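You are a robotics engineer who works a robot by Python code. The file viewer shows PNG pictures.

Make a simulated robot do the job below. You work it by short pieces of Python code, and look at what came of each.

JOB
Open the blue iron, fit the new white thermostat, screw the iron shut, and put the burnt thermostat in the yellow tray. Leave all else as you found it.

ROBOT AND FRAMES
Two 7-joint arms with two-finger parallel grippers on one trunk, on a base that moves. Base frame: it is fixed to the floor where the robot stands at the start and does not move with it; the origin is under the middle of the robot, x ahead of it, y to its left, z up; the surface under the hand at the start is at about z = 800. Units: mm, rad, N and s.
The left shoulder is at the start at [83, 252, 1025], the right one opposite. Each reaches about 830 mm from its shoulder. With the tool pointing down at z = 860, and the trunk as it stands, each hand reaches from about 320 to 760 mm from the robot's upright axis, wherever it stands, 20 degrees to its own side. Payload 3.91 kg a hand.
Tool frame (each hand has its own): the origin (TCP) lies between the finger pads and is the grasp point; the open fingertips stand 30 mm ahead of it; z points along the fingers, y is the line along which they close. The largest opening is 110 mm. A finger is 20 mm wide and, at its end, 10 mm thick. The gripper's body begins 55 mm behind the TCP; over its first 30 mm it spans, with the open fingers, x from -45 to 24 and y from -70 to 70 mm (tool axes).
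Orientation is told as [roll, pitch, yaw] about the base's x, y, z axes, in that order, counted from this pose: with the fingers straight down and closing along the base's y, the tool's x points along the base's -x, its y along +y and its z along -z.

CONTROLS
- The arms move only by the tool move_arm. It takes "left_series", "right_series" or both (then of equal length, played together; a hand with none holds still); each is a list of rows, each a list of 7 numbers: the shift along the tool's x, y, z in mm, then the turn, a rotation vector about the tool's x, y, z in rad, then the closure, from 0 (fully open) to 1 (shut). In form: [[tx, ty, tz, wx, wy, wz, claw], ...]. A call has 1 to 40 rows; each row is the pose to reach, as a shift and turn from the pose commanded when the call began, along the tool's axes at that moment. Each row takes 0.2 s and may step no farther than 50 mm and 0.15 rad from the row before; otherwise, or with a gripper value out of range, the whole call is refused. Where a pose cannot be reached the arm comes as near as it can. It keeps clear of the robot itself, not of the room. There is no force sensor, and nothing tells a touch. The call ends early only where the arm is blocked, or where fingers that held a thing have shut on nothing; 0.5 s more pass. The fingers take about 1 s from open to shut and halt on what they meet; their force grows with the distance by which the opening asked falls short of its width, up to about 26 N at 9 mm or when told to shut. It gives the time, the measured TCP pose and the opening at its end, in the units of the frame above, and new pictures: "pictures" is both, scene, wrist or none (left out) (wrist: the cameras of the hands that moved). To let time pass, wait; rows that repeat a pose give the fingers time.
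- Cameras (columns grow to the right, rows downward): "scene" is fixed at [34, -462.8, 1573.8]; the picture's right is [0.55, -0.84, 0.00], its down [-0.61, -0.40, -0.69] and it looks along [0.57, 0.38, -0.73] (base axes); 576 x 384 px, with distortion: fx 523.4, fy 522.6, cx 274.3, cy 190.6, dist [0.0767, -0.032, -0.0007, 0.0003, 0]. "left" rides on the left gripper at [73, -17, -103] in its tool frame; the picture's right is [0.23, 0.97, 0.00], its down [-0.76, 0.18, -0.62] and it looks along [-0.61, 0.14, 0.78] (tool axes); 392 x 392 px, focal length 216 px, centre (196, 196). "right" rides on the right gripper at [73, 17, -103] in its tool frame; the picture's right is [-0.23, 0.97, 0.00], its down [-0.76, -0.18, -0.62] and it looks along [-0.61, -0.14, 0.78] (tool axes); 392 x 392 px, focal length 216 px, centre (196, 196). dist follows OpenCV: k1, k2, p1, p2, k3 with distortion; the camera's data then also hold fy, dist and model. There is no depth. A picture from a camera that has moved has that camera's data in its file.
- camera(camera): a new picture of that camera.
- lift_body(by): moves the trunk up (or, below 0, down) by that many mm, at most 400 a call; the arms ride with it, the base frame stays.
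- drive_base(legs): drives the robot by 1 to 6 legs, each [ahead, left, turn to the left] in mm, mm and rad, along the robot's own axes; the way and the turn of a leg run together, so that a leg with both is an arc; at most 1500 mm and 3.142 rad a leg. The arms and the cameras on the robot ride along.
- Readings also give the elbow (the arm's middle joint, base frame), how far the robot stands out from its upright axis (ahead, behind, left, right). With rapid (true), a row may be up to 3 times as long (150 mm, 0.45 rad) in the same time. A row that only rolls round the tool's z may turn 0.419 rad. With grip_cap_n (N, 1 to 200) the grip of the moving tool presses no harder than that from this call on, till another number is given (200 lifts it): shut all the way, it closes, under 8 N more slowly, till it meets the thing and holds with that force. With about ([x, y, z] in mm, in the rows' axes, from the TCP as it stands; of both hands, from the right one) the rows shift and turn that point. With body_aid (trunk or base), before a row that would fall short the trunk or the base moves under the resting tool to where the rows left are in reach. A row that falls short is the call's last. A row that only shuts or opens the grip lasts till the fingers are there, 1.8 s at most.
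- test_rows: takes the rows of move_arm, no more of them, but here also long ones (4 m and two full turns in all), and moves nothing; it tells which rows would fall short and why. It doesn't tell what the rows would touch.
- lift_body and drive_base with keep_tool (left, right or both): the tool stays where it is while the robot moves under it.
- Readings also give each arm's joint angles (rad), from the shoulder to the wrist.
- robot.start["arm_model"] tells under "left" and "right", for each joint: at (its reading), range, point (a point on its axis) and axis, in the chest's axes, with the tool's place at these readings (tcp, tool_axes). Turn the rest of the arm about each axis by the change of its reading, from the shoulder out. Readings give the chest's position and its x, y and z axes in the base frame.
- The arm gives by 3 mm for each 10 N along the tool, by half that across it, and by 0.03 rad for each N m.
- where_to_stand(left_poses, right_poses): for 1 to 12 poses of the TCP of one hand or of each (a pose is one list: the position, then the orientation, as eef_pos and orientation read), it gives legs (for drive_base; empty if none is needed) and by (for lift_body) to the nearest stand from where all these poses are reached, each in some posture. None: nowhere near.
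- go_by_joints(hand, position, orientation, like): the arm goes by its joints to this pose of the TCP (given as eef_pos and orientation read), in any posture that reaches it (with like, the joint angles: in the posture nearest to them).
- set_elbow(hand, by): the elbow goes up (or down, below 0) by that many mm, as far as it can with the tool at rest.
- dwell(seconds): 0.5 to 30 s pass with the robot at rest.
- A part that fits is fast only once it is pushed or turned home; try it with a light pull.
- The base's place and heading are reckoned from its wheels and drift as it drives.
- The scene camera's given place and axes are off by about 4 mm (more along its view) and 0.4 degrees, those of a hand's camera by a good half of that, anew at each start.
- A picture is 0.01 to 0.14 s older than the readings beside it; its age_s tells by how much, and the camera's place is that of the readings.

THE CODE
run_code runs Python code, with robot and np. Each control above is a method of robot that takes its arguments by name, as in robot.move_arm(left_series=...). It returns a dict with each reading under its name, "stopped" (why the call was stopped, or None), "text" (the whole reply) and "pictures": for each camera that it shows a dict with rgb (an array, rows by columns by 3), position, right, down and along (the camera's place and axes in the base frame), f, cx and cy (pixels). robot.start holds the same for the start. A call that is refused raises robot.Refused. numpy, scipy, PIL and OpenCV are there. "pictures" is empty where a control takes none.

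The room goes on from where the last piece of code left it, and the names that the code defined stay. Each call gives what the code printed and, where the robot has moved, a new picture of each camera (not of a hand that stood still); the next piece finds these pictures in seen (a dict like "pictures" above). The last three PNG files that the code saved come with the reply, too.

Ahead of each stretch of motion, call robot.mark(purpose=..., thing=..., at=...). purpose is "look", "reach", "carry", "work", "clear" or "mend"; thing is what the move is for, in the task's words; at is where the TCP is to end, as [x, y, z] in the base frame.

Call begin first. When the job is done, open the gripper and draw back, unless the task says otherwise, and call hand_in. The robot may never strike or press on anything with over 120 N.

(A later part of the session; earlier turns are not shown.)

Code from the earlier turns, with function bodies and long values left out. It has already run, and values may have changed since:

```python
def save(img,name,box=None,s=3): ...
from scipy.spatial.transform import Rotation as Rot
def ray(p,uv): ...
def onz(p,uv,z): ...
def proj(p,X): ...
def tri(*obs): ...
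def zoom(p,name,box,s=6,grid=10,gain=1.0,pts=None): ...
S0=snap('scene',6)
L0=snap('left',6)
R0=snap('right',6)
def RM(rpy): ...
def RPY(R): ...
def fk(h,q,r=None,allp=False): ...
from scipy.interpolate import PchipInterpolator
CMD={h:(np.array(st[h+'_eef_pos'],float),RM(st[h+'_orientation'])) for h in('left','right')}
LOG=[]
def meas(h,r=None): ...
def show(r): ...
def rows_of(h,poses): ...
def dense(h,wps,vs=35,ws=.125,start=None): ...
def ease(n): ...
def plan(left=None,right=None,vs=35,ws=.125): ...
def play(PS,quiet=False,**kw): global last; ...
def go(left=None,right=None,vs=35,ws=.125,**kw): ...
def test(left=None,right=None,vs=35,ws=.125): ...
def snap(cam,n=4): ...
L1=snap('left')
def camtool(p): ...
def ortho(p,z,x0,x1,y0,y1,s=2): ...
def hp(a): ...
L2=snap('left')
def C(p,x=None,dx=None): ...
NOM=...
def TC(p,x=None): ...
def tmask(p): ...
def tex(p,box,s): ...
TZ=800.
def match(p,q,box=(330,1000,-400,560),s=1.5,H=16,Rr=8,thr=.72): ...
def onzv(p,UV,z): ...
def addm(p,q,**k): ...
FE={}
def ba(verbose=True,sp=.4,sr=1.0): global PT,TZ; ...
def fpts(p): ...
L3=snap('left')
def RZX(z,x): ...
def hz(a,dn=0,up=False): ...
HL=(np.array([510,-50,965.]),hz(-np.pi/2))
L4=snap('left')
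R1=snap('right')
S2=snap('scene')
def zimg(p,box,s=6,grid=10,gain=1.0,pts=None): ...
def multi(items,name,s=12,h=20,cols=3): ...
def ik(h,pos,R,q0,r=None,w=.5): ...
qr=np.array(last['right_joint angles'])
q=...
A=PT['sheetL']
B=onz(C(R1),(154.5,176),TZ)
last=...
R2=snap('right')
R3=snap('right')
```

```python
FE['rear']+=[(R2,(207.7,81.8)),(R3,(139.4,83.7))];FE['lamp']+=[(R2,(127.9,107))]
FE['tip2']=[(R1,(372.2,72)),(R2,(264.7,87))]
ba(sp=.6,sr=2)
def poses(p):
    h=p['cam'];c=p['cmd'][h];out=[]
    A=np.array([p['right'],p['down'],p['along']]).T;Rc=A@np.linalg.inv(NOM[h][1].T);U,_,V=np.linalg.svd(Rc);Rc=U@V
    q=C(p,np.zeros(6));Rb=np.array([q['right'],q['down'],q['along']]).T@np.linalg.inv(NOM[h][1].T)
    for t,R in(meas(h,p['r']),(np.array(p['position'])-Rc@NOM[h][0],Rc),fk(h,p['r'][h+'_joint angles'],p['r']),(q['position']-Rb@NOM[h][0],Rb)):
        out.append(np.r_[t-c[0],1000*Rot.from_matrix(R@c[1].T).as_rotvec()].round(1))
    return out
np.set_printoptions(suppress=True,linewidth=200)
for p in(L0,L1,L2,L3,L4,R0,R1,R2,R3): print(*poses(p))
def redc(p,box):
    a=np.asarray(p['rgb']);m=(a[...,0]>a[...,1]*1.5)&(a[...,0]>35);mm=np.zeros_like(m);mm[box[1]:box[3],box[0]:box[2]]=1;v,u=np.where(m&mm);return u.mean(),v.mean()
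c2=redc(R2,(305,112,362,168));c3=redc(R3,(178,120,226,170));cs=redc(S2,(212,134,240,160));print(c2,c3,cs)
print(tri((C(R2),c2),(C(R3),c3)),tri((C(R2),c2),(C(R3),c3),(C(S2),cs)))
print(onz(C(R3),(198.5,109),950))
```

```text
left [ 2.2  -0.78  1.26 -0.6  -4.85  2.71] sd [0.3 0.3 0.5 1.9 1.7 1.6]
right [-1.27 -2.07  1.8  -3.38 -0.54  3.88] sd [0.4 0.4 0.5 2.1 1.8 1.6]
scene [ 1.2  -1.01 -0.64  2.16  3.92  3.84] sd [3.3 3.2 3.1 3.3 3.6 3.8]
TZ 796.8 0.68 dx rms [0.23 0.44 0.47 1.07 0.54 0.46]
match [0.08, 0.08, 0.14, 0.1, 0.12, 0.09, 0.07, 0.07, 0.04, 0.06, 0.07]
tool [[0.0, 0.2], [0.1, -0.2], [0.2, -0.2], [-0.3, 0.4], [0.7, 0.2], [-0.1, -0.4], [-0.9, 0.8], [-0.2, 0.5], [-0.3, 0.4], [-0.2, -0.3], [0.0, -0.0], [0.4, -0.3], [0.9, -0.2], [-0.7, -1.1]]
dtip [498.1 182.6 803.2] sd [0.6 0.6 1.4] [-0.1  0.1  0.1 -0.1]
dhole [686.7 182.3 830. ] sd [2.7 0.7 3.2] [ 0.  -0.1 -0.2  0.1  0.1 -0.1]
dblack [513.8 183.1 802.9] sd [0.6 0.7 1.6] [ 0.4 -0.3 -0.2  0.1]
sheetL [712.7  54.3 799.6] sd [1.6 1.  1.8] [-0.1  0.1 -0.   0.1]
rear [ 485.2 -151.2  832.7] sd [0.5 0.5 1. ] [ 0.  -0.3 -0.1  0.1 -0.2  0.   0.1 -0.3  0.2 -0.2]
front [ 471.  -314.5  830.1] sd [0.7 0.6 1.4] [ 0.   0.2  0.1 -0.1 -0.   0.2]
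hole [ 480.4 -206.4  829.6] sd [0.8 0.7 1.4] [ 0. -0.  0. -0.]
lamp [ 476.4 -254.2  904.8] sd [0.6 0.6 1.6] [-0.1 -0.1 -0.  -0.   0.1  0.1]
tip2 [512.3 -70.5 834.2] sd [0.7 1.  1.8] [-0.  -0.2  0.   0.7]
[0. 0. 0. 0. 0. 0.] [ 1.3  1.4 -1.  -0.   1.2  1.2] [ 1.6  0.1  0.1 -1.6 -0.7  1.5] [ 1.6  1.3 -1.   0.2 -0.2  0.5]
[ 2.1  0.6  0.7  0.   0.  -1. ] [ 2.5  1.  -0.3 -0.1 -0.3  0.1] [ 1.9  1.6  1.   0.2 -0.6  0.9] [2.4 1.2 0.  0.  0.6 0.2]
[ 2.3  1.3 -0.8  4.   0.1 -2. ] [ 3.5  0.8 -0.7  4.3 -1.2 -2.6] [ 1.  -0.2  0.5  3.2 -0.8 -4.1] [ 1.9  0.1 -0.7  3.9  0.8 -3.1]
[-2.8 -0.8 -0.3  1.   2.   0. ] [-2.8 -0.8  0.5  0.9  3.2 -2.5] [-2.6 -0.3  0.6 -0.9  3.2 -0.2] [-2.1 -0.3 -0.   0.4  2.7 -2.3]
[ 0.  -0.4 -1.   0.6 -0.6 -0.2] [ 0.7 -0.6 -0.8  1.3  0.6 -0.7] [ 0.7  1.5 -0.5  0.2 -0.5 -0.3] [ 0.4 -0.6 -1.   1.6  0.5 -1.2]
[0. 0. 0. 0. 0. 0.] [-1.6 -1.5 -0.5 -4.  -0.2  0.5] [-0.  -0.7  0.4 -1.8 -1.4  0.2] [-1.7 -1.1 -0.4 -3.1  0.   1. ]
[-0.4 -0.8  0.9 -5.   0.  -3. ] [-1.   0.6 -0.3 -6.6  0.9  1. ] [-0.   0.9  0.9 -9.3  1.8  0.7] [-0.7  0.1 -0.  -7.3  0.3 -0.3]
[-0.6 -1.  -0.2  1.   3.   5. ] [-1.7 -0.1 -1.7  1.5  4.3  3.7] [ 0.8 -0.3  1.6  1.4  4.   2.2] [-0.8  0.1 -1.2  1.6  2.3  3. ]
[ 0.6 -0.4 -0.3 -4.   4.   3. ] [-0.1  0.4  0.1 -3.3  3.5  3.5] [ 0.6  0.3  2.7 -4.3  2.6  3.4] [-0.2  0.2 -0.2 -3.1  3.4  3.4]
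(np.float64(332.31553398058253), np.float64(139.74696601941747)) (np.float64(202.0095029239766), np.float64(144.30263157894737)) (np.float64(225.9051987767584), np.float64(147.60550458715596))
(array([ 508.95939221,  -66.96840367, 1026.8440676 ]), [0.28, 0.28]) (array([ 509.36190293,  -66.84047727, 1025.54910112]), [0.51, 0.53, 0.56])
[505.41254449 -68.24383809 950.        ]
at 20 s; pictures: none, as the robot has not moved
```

```python
t=TC(L4)
for uv in((237.7,1),(220.6,65),(203.6,131)):
    print([onz(t,uv,z).round(1) for z in(15,18,21)])
def tcp(p):
    h=p['cam'];q=C(p,np.zeros(6));R=np.array([q['right'],q['down'],q['along']]).T@np.linalg.inv(NOM[h][1].T);U,_,V=np.linalg.svd(R);R=U@V
    return q['position']-R@NOM[h][0],R
ax=lambda z:np.array([510.3,-67+(z-1027)*.02,z])
pts=[ax(z) for z in(836,852,938)]+[ax(z)+[a,b,0] for z in(1025,) for a,b in[(16,0),(-16,0),(0,16),(0,-16),(13,13),(-13,13),(13,-13),(-13,-13)]]
tl,Rl=tcp(L4);pts+=[tl+Rl@[-10,s*y,30] for s in(-1,1) for y in(14.1,24)]
multi([(R2,(315,120),2,proj(C(R2),pts)),(R3,(205,125),2,proj(C(R3),pts)),(S2,(225,182),2,proj(C(S2),pts)),(L4,(205,100),1.5,proj(C(L4),[ax(z) for z in range(880,945,10)]))],'a.png',6,58,2)
```

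```text
[array([83.8, -0.1, 15. ]), array([84.1,  0.3, 18. ]), array([84.3,  0.7, 21. ])]
[array([61. , -0.3, 15. ]), array([60.7,  0.1, 18. ]), array([60.4,  0.5, 21. ])]
[array([28.5, -0.2, 15. ]), array([27.3,  0.2, 18. ]), array([26.2,  0.5, 21. ])]
at 20 s; pictures: a.png
```

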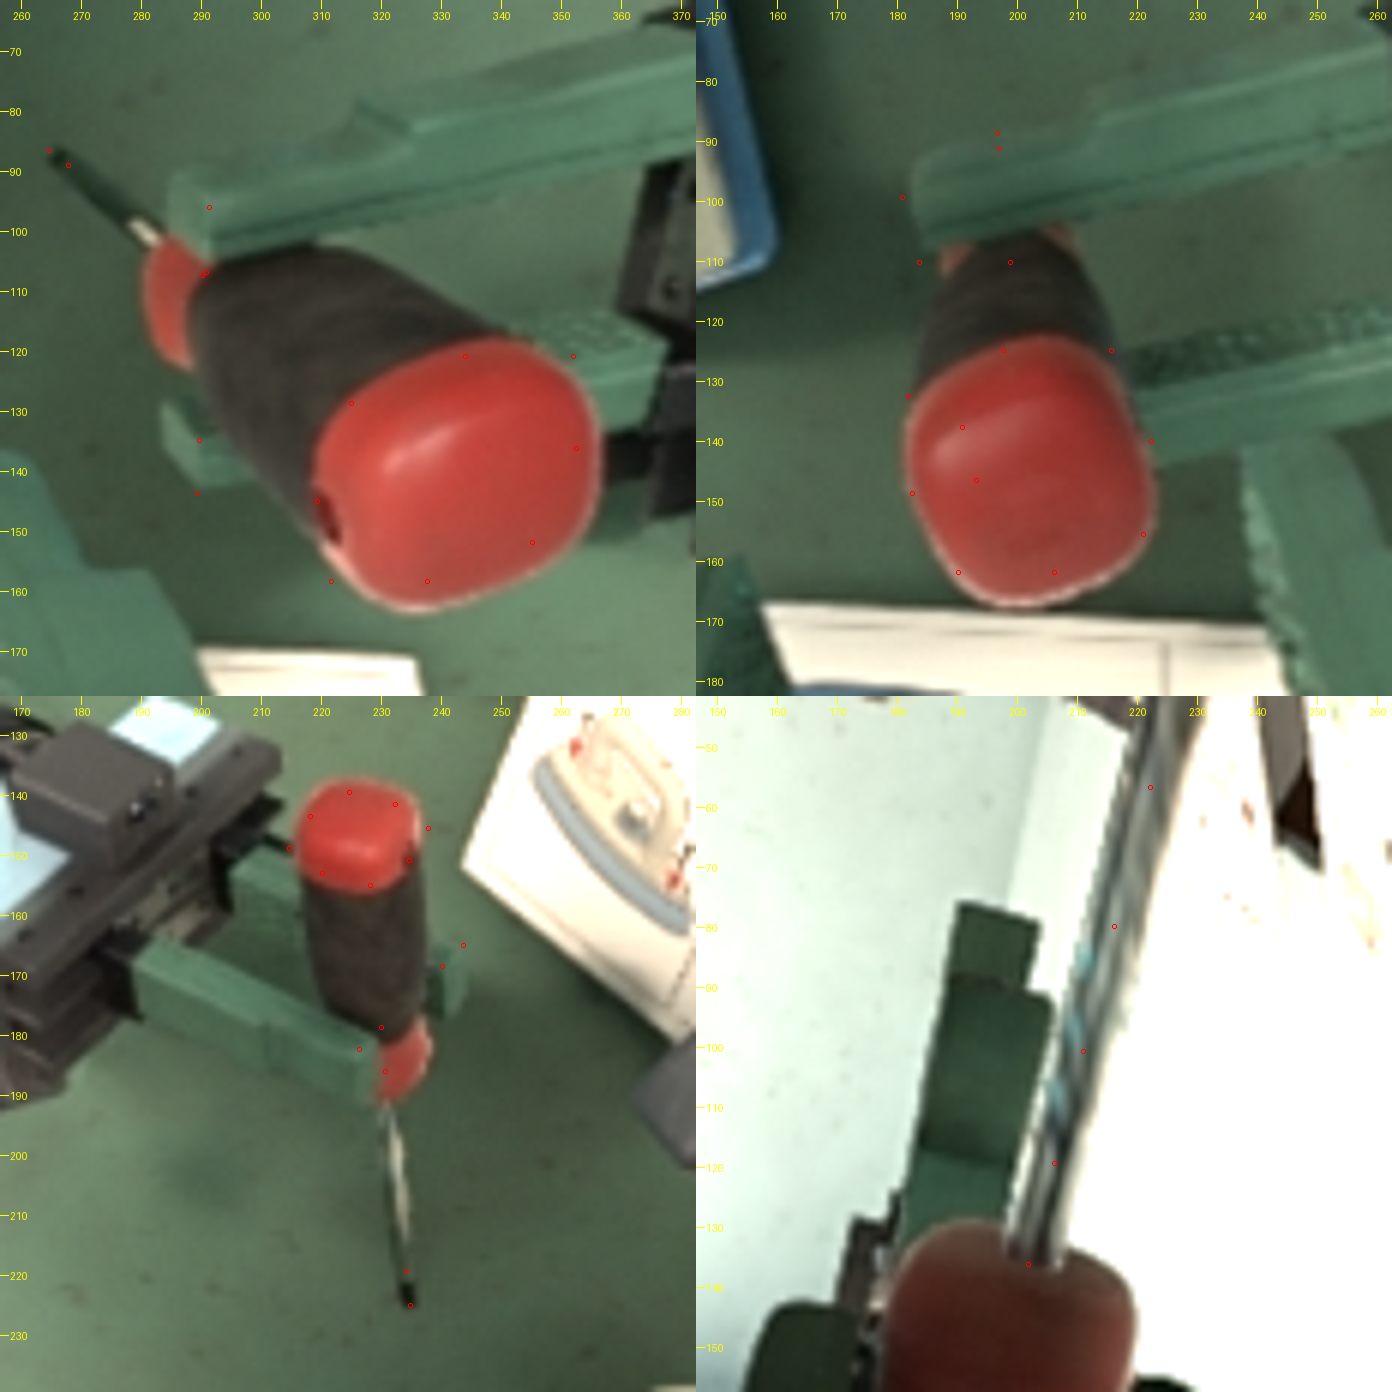

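```python
HR=(np.array([509.5,-67.3,1010.]),RM([-.018,-.002,0]))
robot.mark(purpose='reach',thing='screwdriver',at=HR[0].tolist())
go(right=[(*HR,.58)],vs=25)
R4=snap('right');print(*poses(R4))
zoom(R4,'a.png',(100,40,300,250),6,10,gain=1.8,pts=proj(TC(R4),[[0,0,z] for z in(175,120,73)]+[[a,b,-20] for a,b in[(16,0),(0,16),(0,-16),(13,13),(13,-13)]]))
```

```text
t 21.5 stopped None
  left [510.2, -50.3, 964.6] [0.453, -1.57, -2.023] w 28.2 err [ 0.2 -0.3 -0.4] [ 0.001 -0.     0.001] q [2.389, 0.529, -2.035, 1.799, -2.258, -0.522, -2.414]
  right [508.8, -66.8, 1009.2] [-0.021, -0.004, 0.003] w 47.0 err [-0.7  0.5 -0.8] [-0.003 -0.002  0.003] q [2.58, 0.356, -1.595, 1.566, 1.943, -1.707, 1.222]
[-0.7  0.5 -0.8 -3.  -2.   3. ] [-1.5  0.7 -1.4 -2.2 -2.9  4.6] [-0.4  0.5  1.3 -2.7 -2.7  4.9] [-1.5  0.7 -1.4 -2.2 -2.9  4.6]
at 21 s; pictures: scene, right, left, a.png
```

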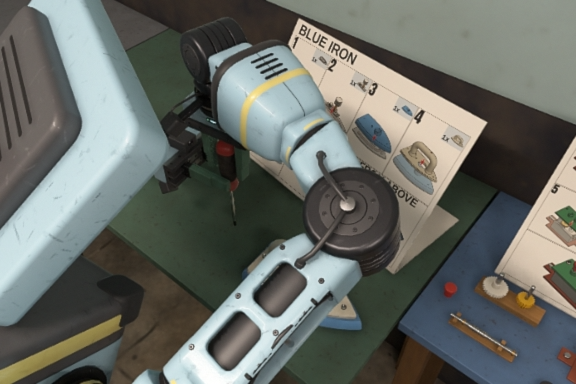

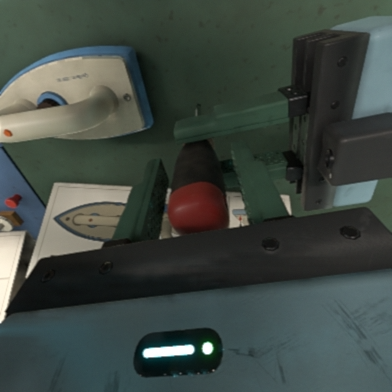

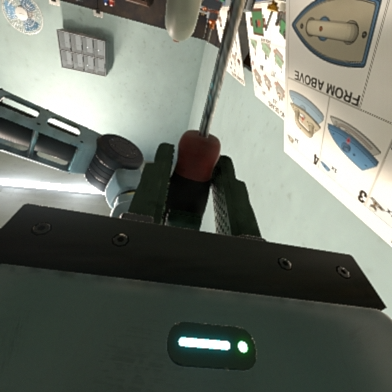

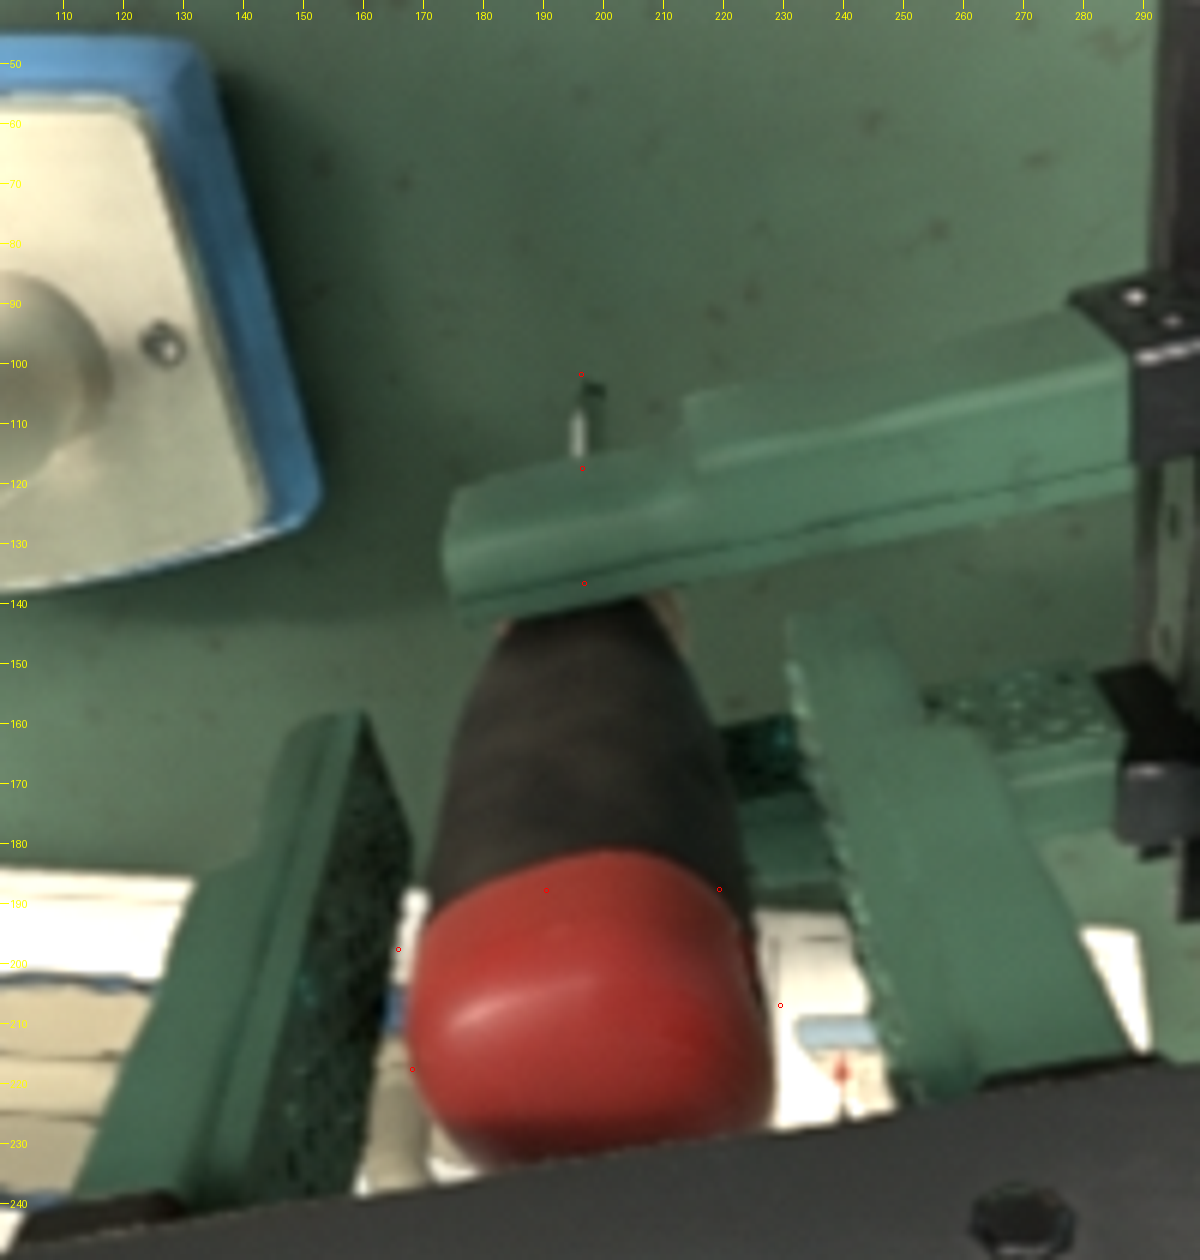

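```python
def grip(h,c,pos=None,R=None,**k): return play({h:[(CMD[h][0] if pos is None else np.array(pos,float),CMD[h][1] if R is None else R,c)]},**k)
HR=(HR[0]+[1.3,0,0],HR[1])
grip('right',1,HR[0])
robot.mark(purpose='clear',thing='screwdriver',at=HL[0].tolist())
grip('left',.2)
R5=snap('right')
WR=[([500,-105,1026],[0,0,-.2]),([485.2,-151.2,1022],[0,0,-np.pi/2])]
WL=[([508,-40,955],hz(-np.pi/2,.1),0),([500,-85,895],hz(-np.pi/2,.75),0)]
test(left=WL,right=WR)
multi([(R5,(197,112),2.2,proj(TC(R5),[[0,0,z] for z in(175,120,73)]))],'a.png',20)
```

```text
t 22.2 stopped None
  left [510.5, -50.4, 964.4] [0.047, -1.569, -1.615] w 28.2 err [ 0.5 -0.4 -0.6] [ 0.002 -0.     0.003] q [2.389, 0.527, -2.035, 1.799, -2.258, -0.52, -2.414]
  right [509.8, -65.9, 1010.0] [-0.021, -0.003, -0.002] w 28.8 err [-1.   1.4  0. ] [-0.003 -0.001 -0.002] q [2.58, 0.353, -1.593, 1.557, 1.943, -1.71, 1.223]
t 23.2 stopped None
  left [510.5, -50.4, 964.7] [0.067, -1.569, -1.636] w 87.9 err [ 0.5 -0.4 -0.3] [ 0.002 -0.     0.002] q [2.389, 0.529, -2.033, 1.799, -2.258, -0.52, -2.412]
  right [509.9, -65.6, 1009.6] [-0.021, -0.003, -0.002] w 28.8 err [-0.9  1.7 -0.4] [-0.003 -0.001 -0.002] q [2.58, 0.353, -1.593, 1.557, 1.943, -1.709, 1.223]
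14 every row is in reach
at 23 s; pictures: scene, right, left, a.png
```

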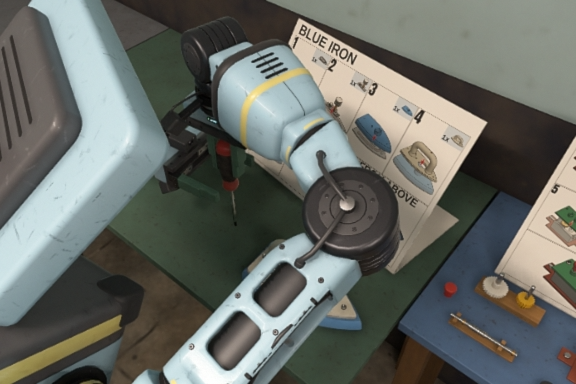

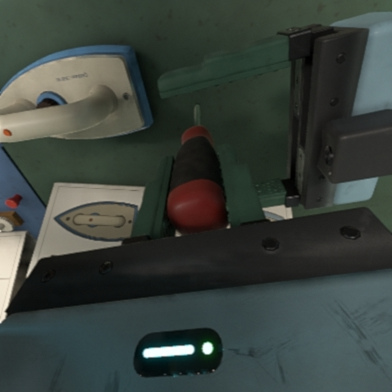

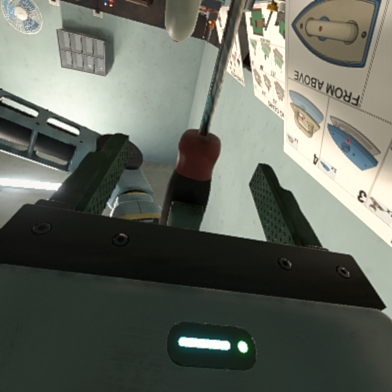

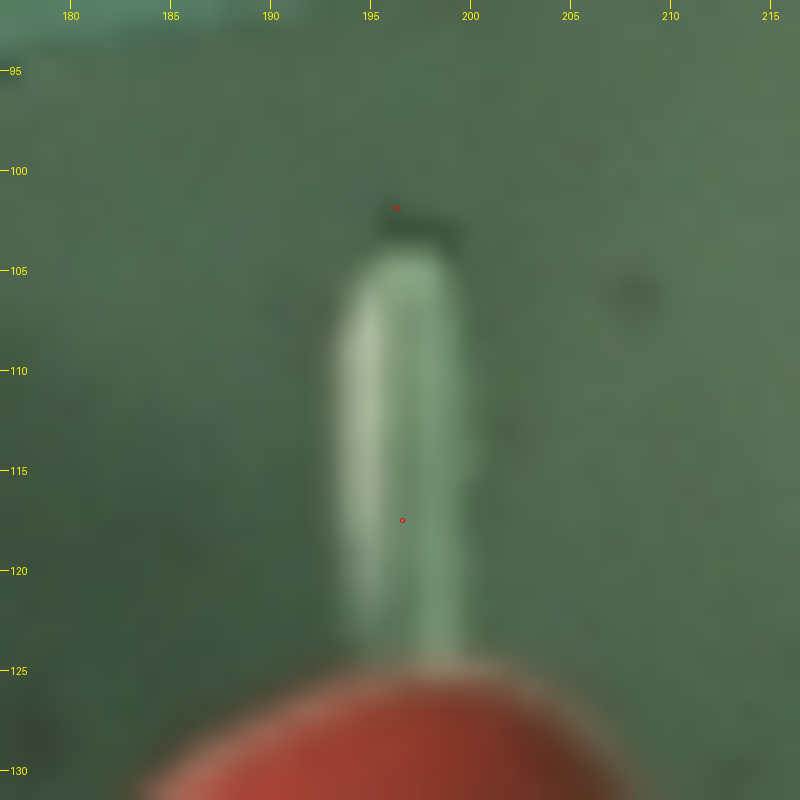

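```python
robot.mark(purpose='carry',thing='screwdriver',at=[485,-151,1022])
go(left=WL,right=WR)
R6=snap('right');L6=snap('left');print(*poses(R6));print(*poses(L6))
u=proj(C(L6),PT['rear'])[0];print(u)
t,R=tcp(R6)
multi([(L6,u+[0,12],1.6,proj(C(L6),[t+R@[0,0,z] for z in(175,160,140)]+[PT['rear']])),(R6,(197,105),1.8,proj(C(R6),PT['rear']))],'a.png',12,32)
```

```text
t 26.4 stopped None
  left [499.8, -83.8, 894.2] [0.0, -0.825, -1.572] w 110.3 err [-0.2  1.2 -0.8] [-0.004  0.    -0.001] q [2.88, 0.014, -2.505, 1.73, -2.414, -0.431, -1.848]
  right [485.4, -151.2, 1021.8] [-0.002, 0.001, -1.571] w 28.8 err [ 0.2  0.  -0.2] [ 0.001  0.002 -0.   ] q [2.754, 0.6, -1.763, 1.758, 2.066, -1.63, 2.695]
[ 0.2  0.  -0.2  1.   2.  -0.2] [-0.2 -0.7 -1.5 -0.6  2.8  1. ] [-1.7  0.5 -1.1  0.1  2.   1.7] [-0.2 -0.7 -1.5 -0.6  2.8  1. ]
[-0.2  1.2 -0.8 -4.2  0.  -1.2] [ 1.   0.3 -1.2 -1.9 -0.  -2. ] [-0.9  1.4 -1.3 -2.5 -1.5 -0.9] [ 1.   0.3 -1.2 -1.9 -0.  -2. ]
[176.81459917 124.96035104]
at 26 s; pictures: scene, right, left, a.png
```

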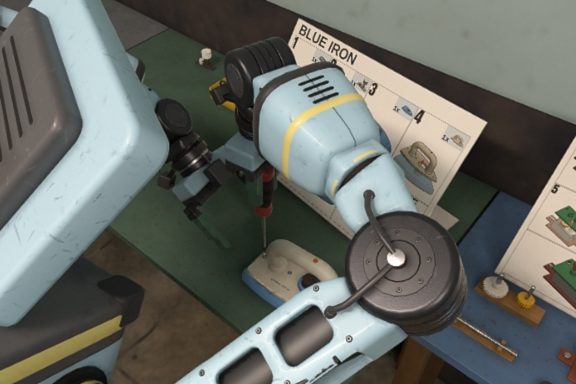

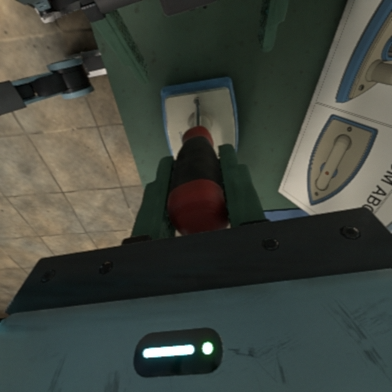

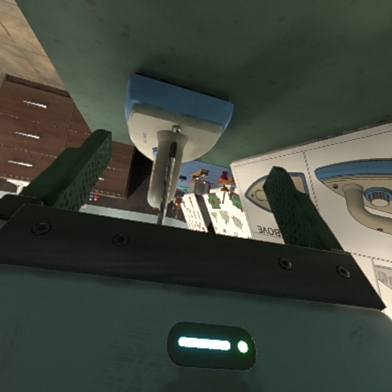

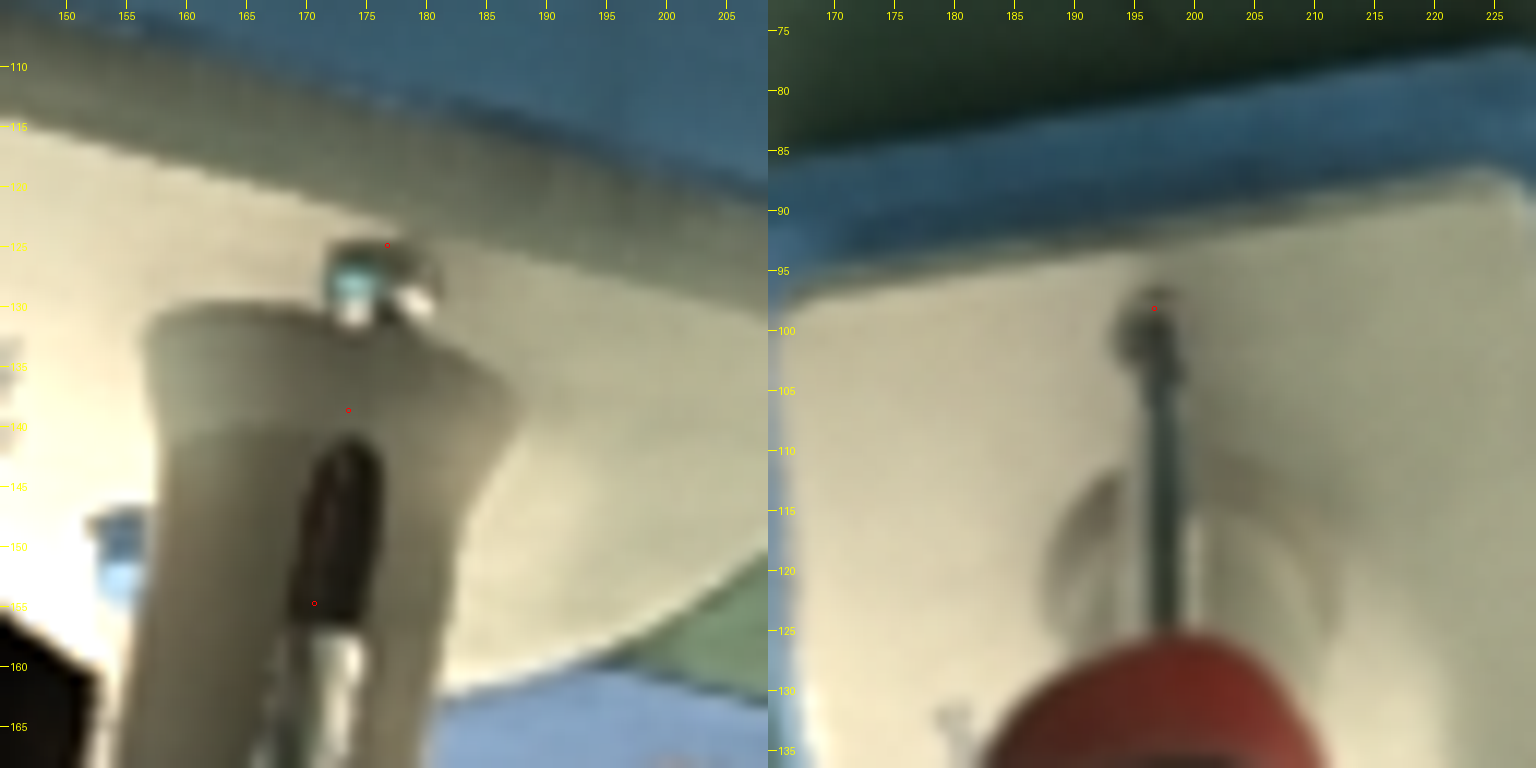

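```python
addm(R6,R3);addm(R6,R2);addm(R6,L0);addm(L6,L0,thr=.6);addm(L6,R3,thr=.6)
FE['rear']+=[(L6,(176.3,128.2)),(R6,(196.2,100.3)),(R4,(126.6,97))]
addm(R4,R3)
import time;t0=time.time()
ba(sp=.6,sr=2);print(time.time()-t0)
print(*poses(R6));print(*poses(L6))
X,e=tri((C(L6),(173.8,140.7)),(C(R6),(197,104.3)));t,R=tcp(R6);print(X,e,R.T@(X-t))
print(tri((C(L6),(176.3,128.2)),(C(R6),(196.2,100.3))))
```

```text
13 [-1.23 -2.65  0.  ] [0.44 0.22 0.  ]
16 [-1.25 -2.57  0.  ] [0.13 0.14 0.  ]
13 [-1.18 -2.62  0.  ] [0.1  0.11 0.  ]
25 [ 0.49 -6.22  0.  ] [1.3  0.46 0.  ]
9 [ 0.8  -7.05  0.  ] [1.04 0.59 0.  ]
45 [-0.65  0.23  0.  ] [0.21 0.25 0.  ]
left [ 2.09 -0.72 -0.25 -0.95 -4.65  2.65] sd [0.3 0.3 0.4 1.6 1.6 1.3]
right [-1.37 -1.68  0.99 -1.81 -0.63  3.5 ] sd [0.3 0.4 0.5 1.8 1.6 1.4]
scene [ 1.22 -1.03 -0.84  2.26  3.79  4.05] sd [3.2 3.2 3.1 3.3 3.6 3.8]
TZ 798.3 0.52 dx rms [0.28 0.51 0.6  1.26 0.6  0.5 ]
match [0.08, 0.08, 0.14, 0.09, 0.12, 0.09, 0.06, 0.07, 0.04, 0.06, 0.07, 0.06, 0.05, 0.06, 0.07, 0.13, 0.05]
tool [[1.1, 0.8], [1.1, 0.0], [-0.4, -0.0], [-0.8, 0.3], [1.3, 0.6], [-0.4, -0.2], [-1.1, 0.7], [0.4, 0.4], [0.2, 0.3], [-0.6, -0.2], [-0.3, -0.0], [0.9, -0.4], [1.2, -0.3], [-0.8, -1.0]]
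dtip [497.2 181.9 804.6] sd [0.5 0.6 1.3] [-0.1  0.1  0.1 -0.1]
dhole [685.8 181.6 831.2] sd [2.7 0.6 3.1] [ 0.  -0.1 -0.2  0.1  0.1 -0.1]
dblack [512.9 182.4 804.4] sd [0.6 0.6 1.6] [ 0.4 -0.3 -0.2  0.2]
sheetL [711.7  53.6 801. ] sd [1.5 1.  1.7] [-0.1  0.1 -0.   0.1]
rear [ 484.5 -151.5  833.9] sd [0.4 0.4 0.6] [ 0.  -0.3  0.   0.2 -0.3  0.2  0.1 -0.2  0.3 -0.1 -0.3 -0.   0.2 -0.  -0.1 -0.2]
front [ 470.3 -314.6  831.2] sd [0.6 0.6 1.3] [ 0.   0.3  0.1 -0.  -0.   0.1]
hole [ 479.6 -206.7  830.9] sd [0.7 0.7 1.3] [ 0. -0.  0. -0.]
lamp [ 475.8 -254.3  905.7] sd [0.6 0.5 1.5] [-0.1 -0.1 -0.  -0.   0.1  0.1]
tip2 [511.5 -71.  835.6] sd [0.7 1.  1.8] [-0.  -0.2  0.   0.7]
5.919154167175293
[ 0.2  0.  -0.2  1.   2.  -0.2] [-0.2 -0.7 -1.5 -0.6  2.8  1. ] [-1.7  0.5 -1.1  0.1  2.   1.7] [-0.   0.3 -1.3  1.5  2.3  0.6]
[-0.2  1.2 -0.8 -4.2  0.  -1.2] [ 1.   0.3 -1.2 -1.9 -0.  -2. ] [-0.9  1.4 -1.3 -2.5 -1.5 -0.9] [ 0.8  1.7 -2.  -0.8  0.  -2.1]
[ 484.69336386 -153.2601944   845.22841129] [0.15, 0.15] [ -2.58212263  -0.08568662 175.4631862 ]
(array([ 484.53033976, -151.42884973,  833.90665829]), [0.25, 0.25])
at 26 s; pictures: none, as the robot has not moved
```

```python
TIP=np.array([-2.3,-.1,175.5])
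def tp(xy,z,yaw):
    R=RM([0,0,yaw]);return np.array([xy[0],xy[1],z])-R@TIP,R
SR=np.array([484.8,-151.8]);yaw=-np.pi/2
robot.mark(purpose='work',thing='heel screw',at=tp(SR,831.5,yaw)[0].tolist())
play({'right':[(*tp(SR,z,yaw),1.) for z in(841,836,833,831.5)]})
def look(name='a.png',S=None,h=26,s=14,g=1.6):
    S=PT['rear'] if S is None else S
    l=snap('left');r=snap('right');t,R=tcp(r);print('right err',poses(r)[1],'tip',(t+R@TIP).round(1))
    u=proj(C(l),S)[0]
    multi([(l,u+[0,8],g,proj(C(l),[t+R@TIP,S])),(r,(197,105),1.8,proj(C(r),S))],name,s,h);return l,r
L7,R7=look()
```

```text
t 27.4 stopped None
  left [499.5, -83.7, 894.6] [0.003, -0.823, -1.575] w 110.3 err [-0.5  1.3 -0.4] [-0.002 -0.002 -0.002] q [2.878, 0.014, -2.505, 1.73, -2.414, -0.429, -1.85]
  right [485.1, -148.9, 1009.4] [-0.005, -0.009, -1.57] w 28.8 err [0.2 0.6 2.4] [-0.009  0.005  0.001] q [2.749, 0.595, -1.792, 1.772, 2.056, -1.604, 2.698]
right err [  0.9  -0.9   1.3 -10.2   3.4   0.8] tip [ 485.1 -154.5  832.8]
at 27 s; pictures: scene, right, a.png
```

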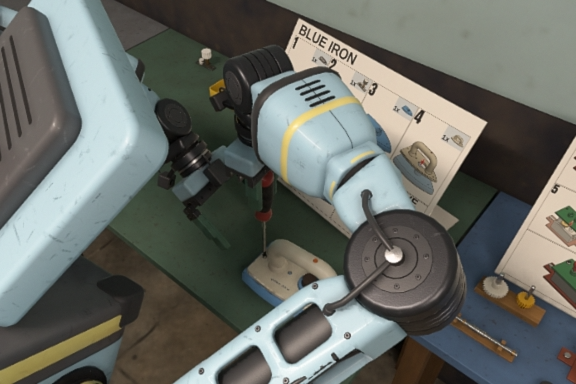

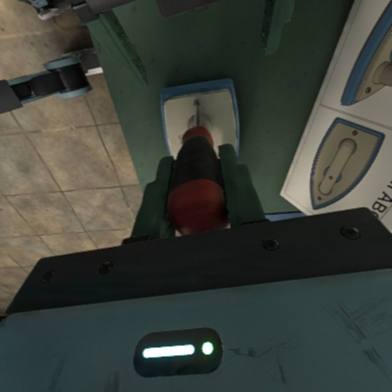

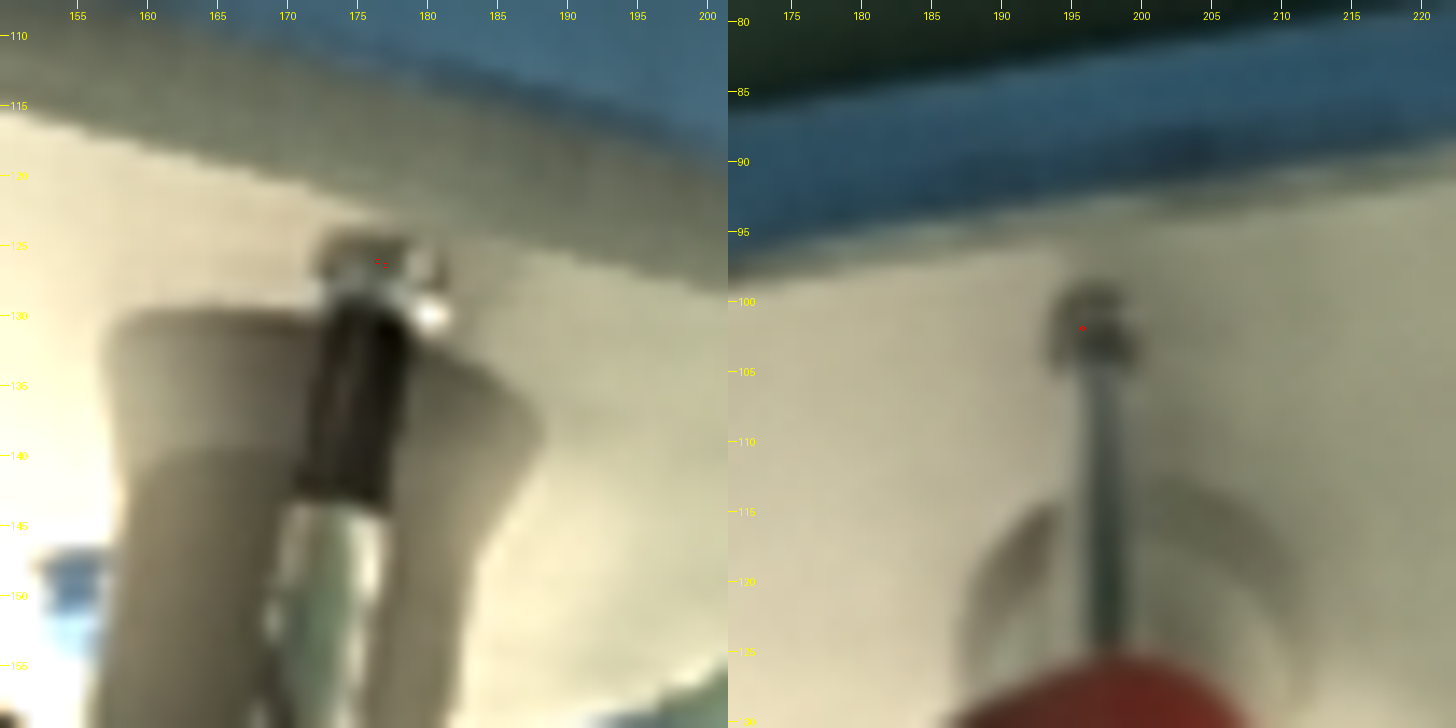

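```python
TIP=np.array([0,0,175.5]);SR=np.array([484.7,-151.5])
def turn(xy,z,y0,y1,step=.41):
    n=int(np.ceil(abs(y1-y0)/step+1));v=np.ones(n);v[0]=v[-1]=.5;s=np.cumsum(v)/v.sum()
    return [(*tp(xy,z,y0+(y1-y0)*k),1.) for k in s]
def rows_of(h,poses):
    p0,R0_=CMD[h];out=[];prev=np.zeros(3)
    for p,R,c in poses:
        w=Rot.from_matrix(R0_.T@R).as_rotvec();a=np.linalg.norm(w)
        if a>1e-6:
            w=min([w*(1+2*np.pi*k/a) for k in(-1,0,1)],key=lambda v:np.linalg.norm(v-prev))
        prev=w;out.append([*map(float,(R0_.T@(p-p0)).round(4)),*map(float,w.round(6)),float(c)])
    return out
PS=[(*tp(SR,830.7,yaw),1.)]+turn(SR,830.7,yaw,np.pi)
print(robot.test_rows(right_series=rows_of('right',PS))['text'])
play({'right':PS})
L8,R8=look()
```

```text
every row is in reach
t 30.7 stopped None
  left [499.2, -84.2, 893.6] [0.003, -0.823, -1.575] w 110.3 err [-0.8  0.8 -1.4] [-0.002 -0.002 -0.002] q [2.878, 0.016, -2.503, 1.733, -2.412, -0.428, -1.852]
  right [483.8, -152.2, 1009.2] [0.001, 0.001, -3.139] w 28.8 err [-0.9 -0.7  3. ] [-0.001 -0.001  0.003] q [2.503, 0.62, -1.471, 1.782, 1.904, -1.794, -1.932]
right err [ 0.5 -0.5  2.3 -2.4  1.7  1.9] tip [ 484.9 -152.4  833. ]
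at 31 s; pictures: scene, right, a.png
```

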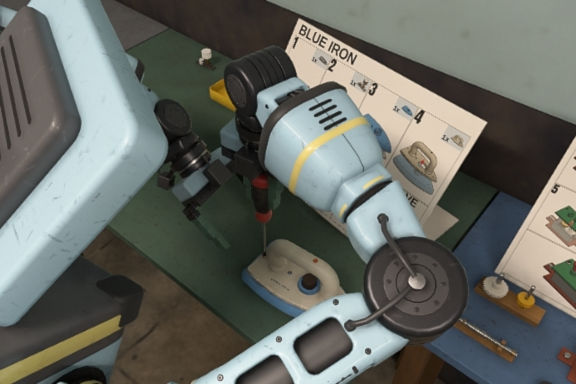

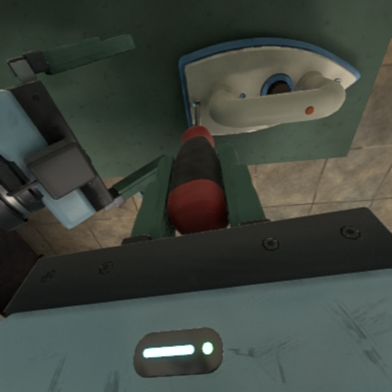

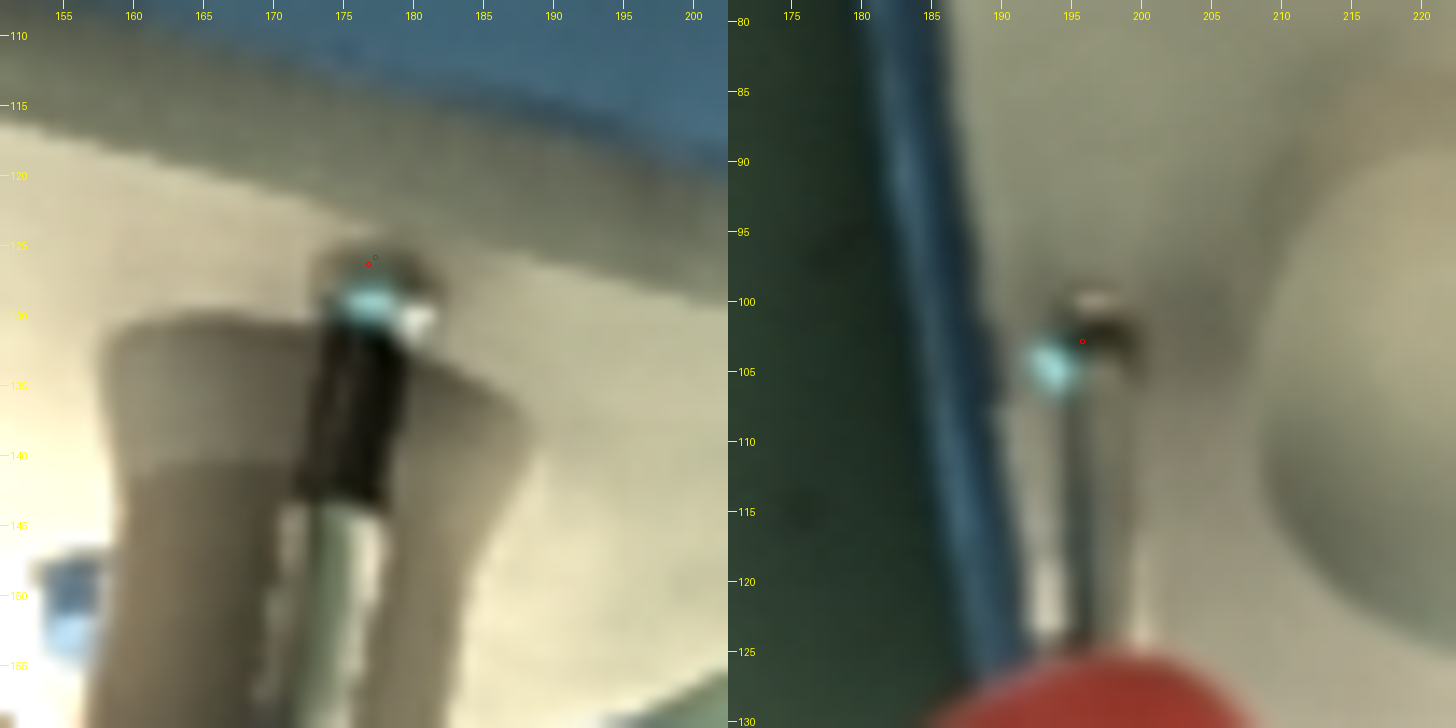

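```python
def stroke(xy,zseat,y0,y1,press=2.0,rise=0,lift=6.5):
    cur=YAW[0]
    PS=[(*tp(xy,zseat+lift,cur),1.)]*2+turn(xy,zseat+lift,cur,y0)+[(*tp(xy,zseat+2,y0),1.),(*tp(xy,zseat-press+rise/2,y0),1.),(*tp(xy,zseat-press+rise/2,y0),1.)]+turn(xy,zseat-press+rise/2,y0,y1)
    play({'right':PS},quiet=True);YAW[0]=y1
    l=snap('left');r=snap('right');t,R=tcp(r);print('t',last['clock'],'err',poses(r)[1],'read',poses(r)[0][2],'fk',poses(r)[2][[2,5]],'tip',(t+R@TIP).round(1),'w',last['right_width']);return l,r
YAW=[np.pi]
H=[(L7,R7),(L8,R8)]
H.append(stroke(SR,833.3,-np.pi/2,np.pi,rise=.6))
H.append(stroke(SR,833.9,-np.pi/2,np.pi,rise=.6))
multi([(l,(176,134),1.6) for l,r in H],'a.png',12,16,4)
```

```text
t 37.4 err [-0.6  0.3  2.6 -3.4 -3.9  7.9] read 2.2 fk [1.  6.6] tip [ 484.8 -151.8  834.2] w 28.8
t 43.9 err [-1.3  0.2  1.4 -2.9 -5.  -5.4] read 1.5 fk [ 1.9 -4. ] tip [ 484.3 -151.8  833.6] w 28.8
at 44 s; pictures: scene, a.png
```

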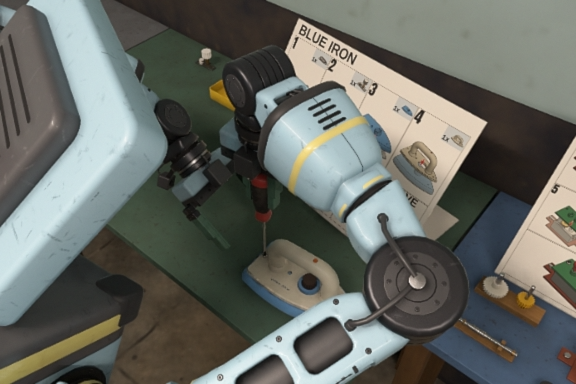

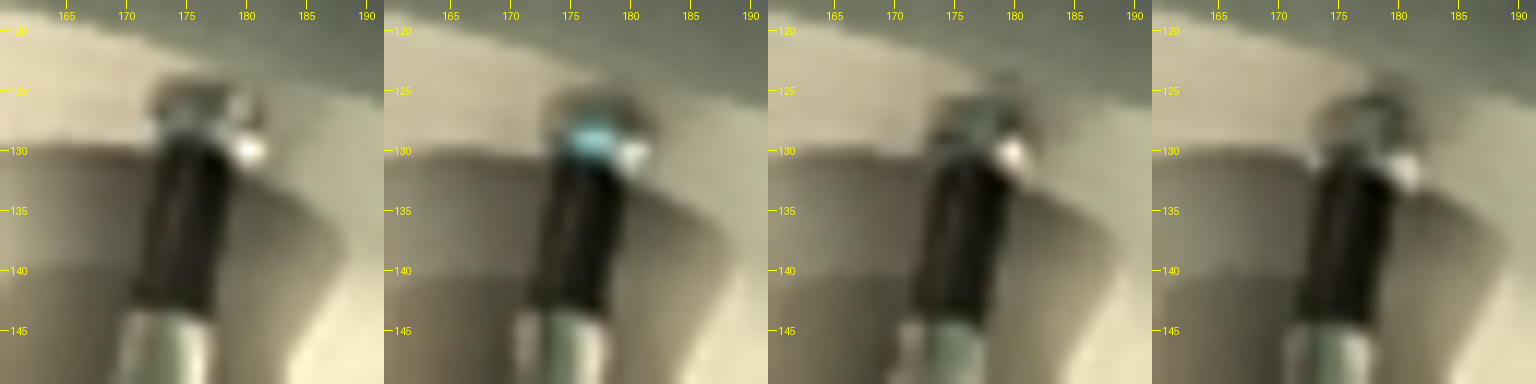

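```python
UP=[False]
def stroke(xy,zseat,y0,y1,press=2.0,rise=0,lift=6.5,endup=True):
    cur=YAW[0];PS=[]
    if not UP[0]: PS+=[(*tp(xy,zseat+lift*k,cur),1.) for k in(.7,1)]
    if abs(cur-y0)>1e-3: PS+=turn(xy,zseat+lift,cur,y0)
    zp=zseat-press+rise/2
    PS+=[(*tp(xy,z,y0),1.) for z in(zseat+2,zp+.6,zp)]+turn(xy,zp,y0,y1)
    if endup: PS+=[(*tp(xy,zseat+rise+lift*k,y1),1.) for k in(.4,1)]
    play({'right':PS},quiet=True);YAW[0]=y1;UP[0]=endup
    l=snap('left');r=snap('right',2);t,R=tcp(r);print('t',last['clock'],'err',poses(r)[1],'read',poses(r)[0][[2,5]],'fk',poses(r)[2][[2,5]],'tip',(t+R@TIP).round(1),'w',last['right_width']);return l,r
zs=834.5
for i in range(3):
    H.append(stroke(SR,zs,-np.pi/2,np.pi,rise=.525));zs+=.525
multi([(l,(176,132),1.6) for l in [L6]+[h[0] for h in H[-3:]]],'a.png',14,14,4)
```

```text
t 50.9 err [-0.8 -1.6  0.8 -2.6  0.9  0.5] read [0.6 1.6] fk [1.  0.2] tip [ 483.7 -153.6  842.3] w 28.8
t 57.3 err [-0.4  0.3 -1.8  0.2 -1.2 -3.1] read [-1.8 -1.6] fk [-0.5 -0.7] tip [ 484.5 -151.2  840.2] w 28.8
t 63.8 err [-0.9 -0.1 -1.  -0.2  0.8 -1.3] read [ 0.3 -1.6] fk [-0.5 -2.3] tip [ 483.7 -151.7  841.6] w 28.8
at 64 s; pictures: scene, right, a.png
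```

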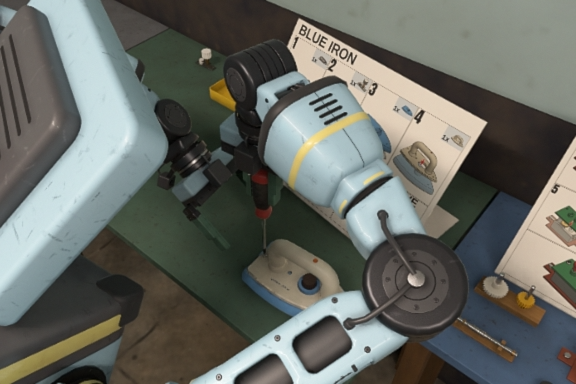

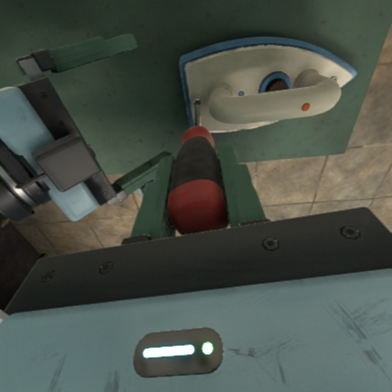

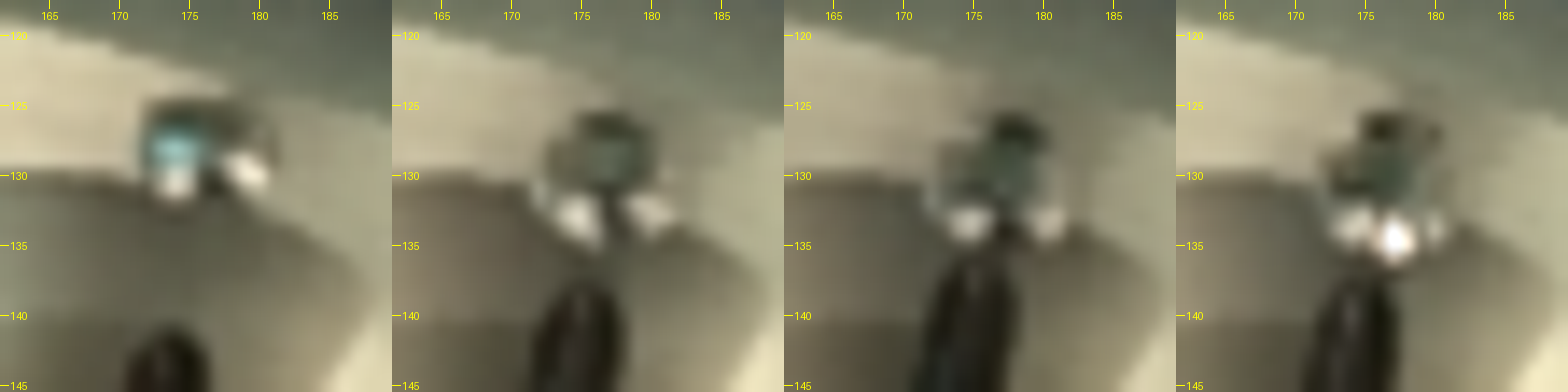

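```python
for i in range(2):
    H.append(stroke(SR,zs,-np.pi/2,np.pi,rise=.525,lift=7.5));zs+=.525
multi([(l,(176,134),1.6) for l in [L6]+[h[0] for h in H[-3:]]],'a.png',14,14,4)
```

```text
t 70.4 err [-0.1  0.8 -0.6 -2.6 -1.5  2.9] read [-0.7  0.6] fk [0.3 1.8] tip [ 484.9 -151.1  843.5] w 28.8
t 76.9 err [-0.5  0.7 -1.1 -2.7  2.6  0.8] read [-0.3  1.6] fk [-0.1  2.7] tip [ 483.8 -151.3  843.5] w 28.8
at 77 s; pictures: scene, a.png
```

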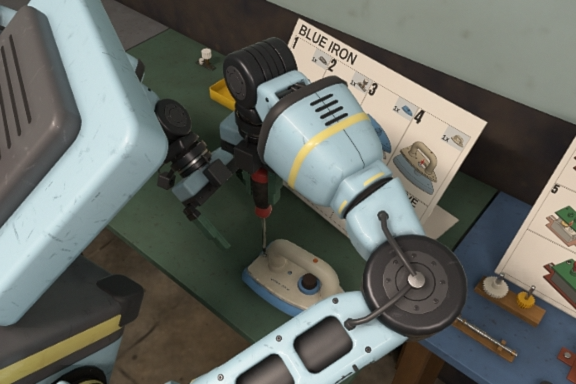

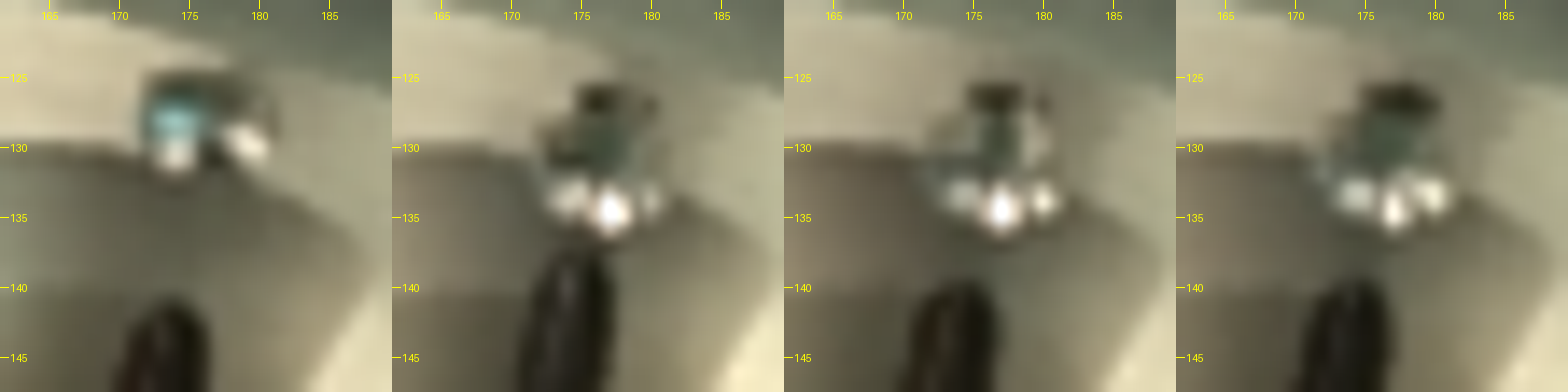

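```python
SF=np.array([470.5,-314.6])
def tippath(pts,y0,y1,n):
    pts=np.array(pts,float);t=np.r_[0,np.cumsum(np.linalg.norm(np.diff(pts,axis=0),axis=1))];f=PchipInterpolator(t/t[-1],pts)
    return [(*tp(f(s)[:2],f(s)[2],y0+(y1-y0)*s),1.) for s in ease(n)]
PS=tippath([[*SR,844.6],[508,-156,855],[520,-195,860],[514,-275,860],[497,-313,853],[*SF,843]],np.pi,-np.pi/2,16)
print(robot.test_rows(right_series=rows_of('right',PS))['text'])
robot.mark(purpose='carry',thing='screwdriver',at=PS[-1][0].tolist())
play({'right':PS},rapid=True);YAW[0]=-np.pi/2
R9=snap('right');S9=snap('scene');print(*poses(R9))
addm(R9,R1);addm(R9,R2);addm(R9,R0);addm(R8,R3);addm(R8,R1);addm(R8,L0)
multi([(R9,(197,105),1.3,proj(C(R9),PT['front'])),(R8,proj(C(R8),PT['front'])[0],1.3,proj(C(R8),PT['front'])),(R8,proj(C(R8),PT['lamp'])[0],1.3,proj(C(R8),PT['lamp']))],'a.png',14,18)
```

```text
every row is in reach
t 80.5 stopped None
  left [499.6, -84.4, 893.7] [0.001, -0.823, -1.575] w 110.3 err [-0.4  0.6 -1.3] [-0.002 -0.001 -0.003] q [2.875, 0.016, -2.503, 1.731, -2.412, -0.426, -1.854]
  right [470.8, -315.0, 1018.7] [0.002, 0.002, -1.568] w 28.8 err [ 0.3 -0.4  0.2] [ 0.002 -0.002  0.003] q [2.74, 1.021, -1.738, 1.857, 1.946, -1.789, 2.421]
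[ 0.3 -0.4  0.2  2.  -2.   2.8] [-1.2 -1.5 -1.1  1.4 -1.8  2.9] [-0.1  0.1 -1.1  2.7 -4.5  3. ] [-1.2 -1.5 -1.1  1.4 -1.8  2.9]
9 [-0.96 -3.45  0.  ] [0.17 0.09 0.  ]
21 [-1.22 -3.37  0.  ] [0.38 0.24 0.  ]
11 [-0.3  -0.61  0.  ] [0.1  0.03 0.  ]
22 [-0.43 -0.96  0.  ] [0.32 0.17 0.  ]
7 [-0.57 -0.89  0.  ] [0.18 0.31 0.  ]
47 [-0.43 -1.01  0.  ] [0.13 0.14 0.  ]
at 80 s; pictures: scene, right, a.png
```

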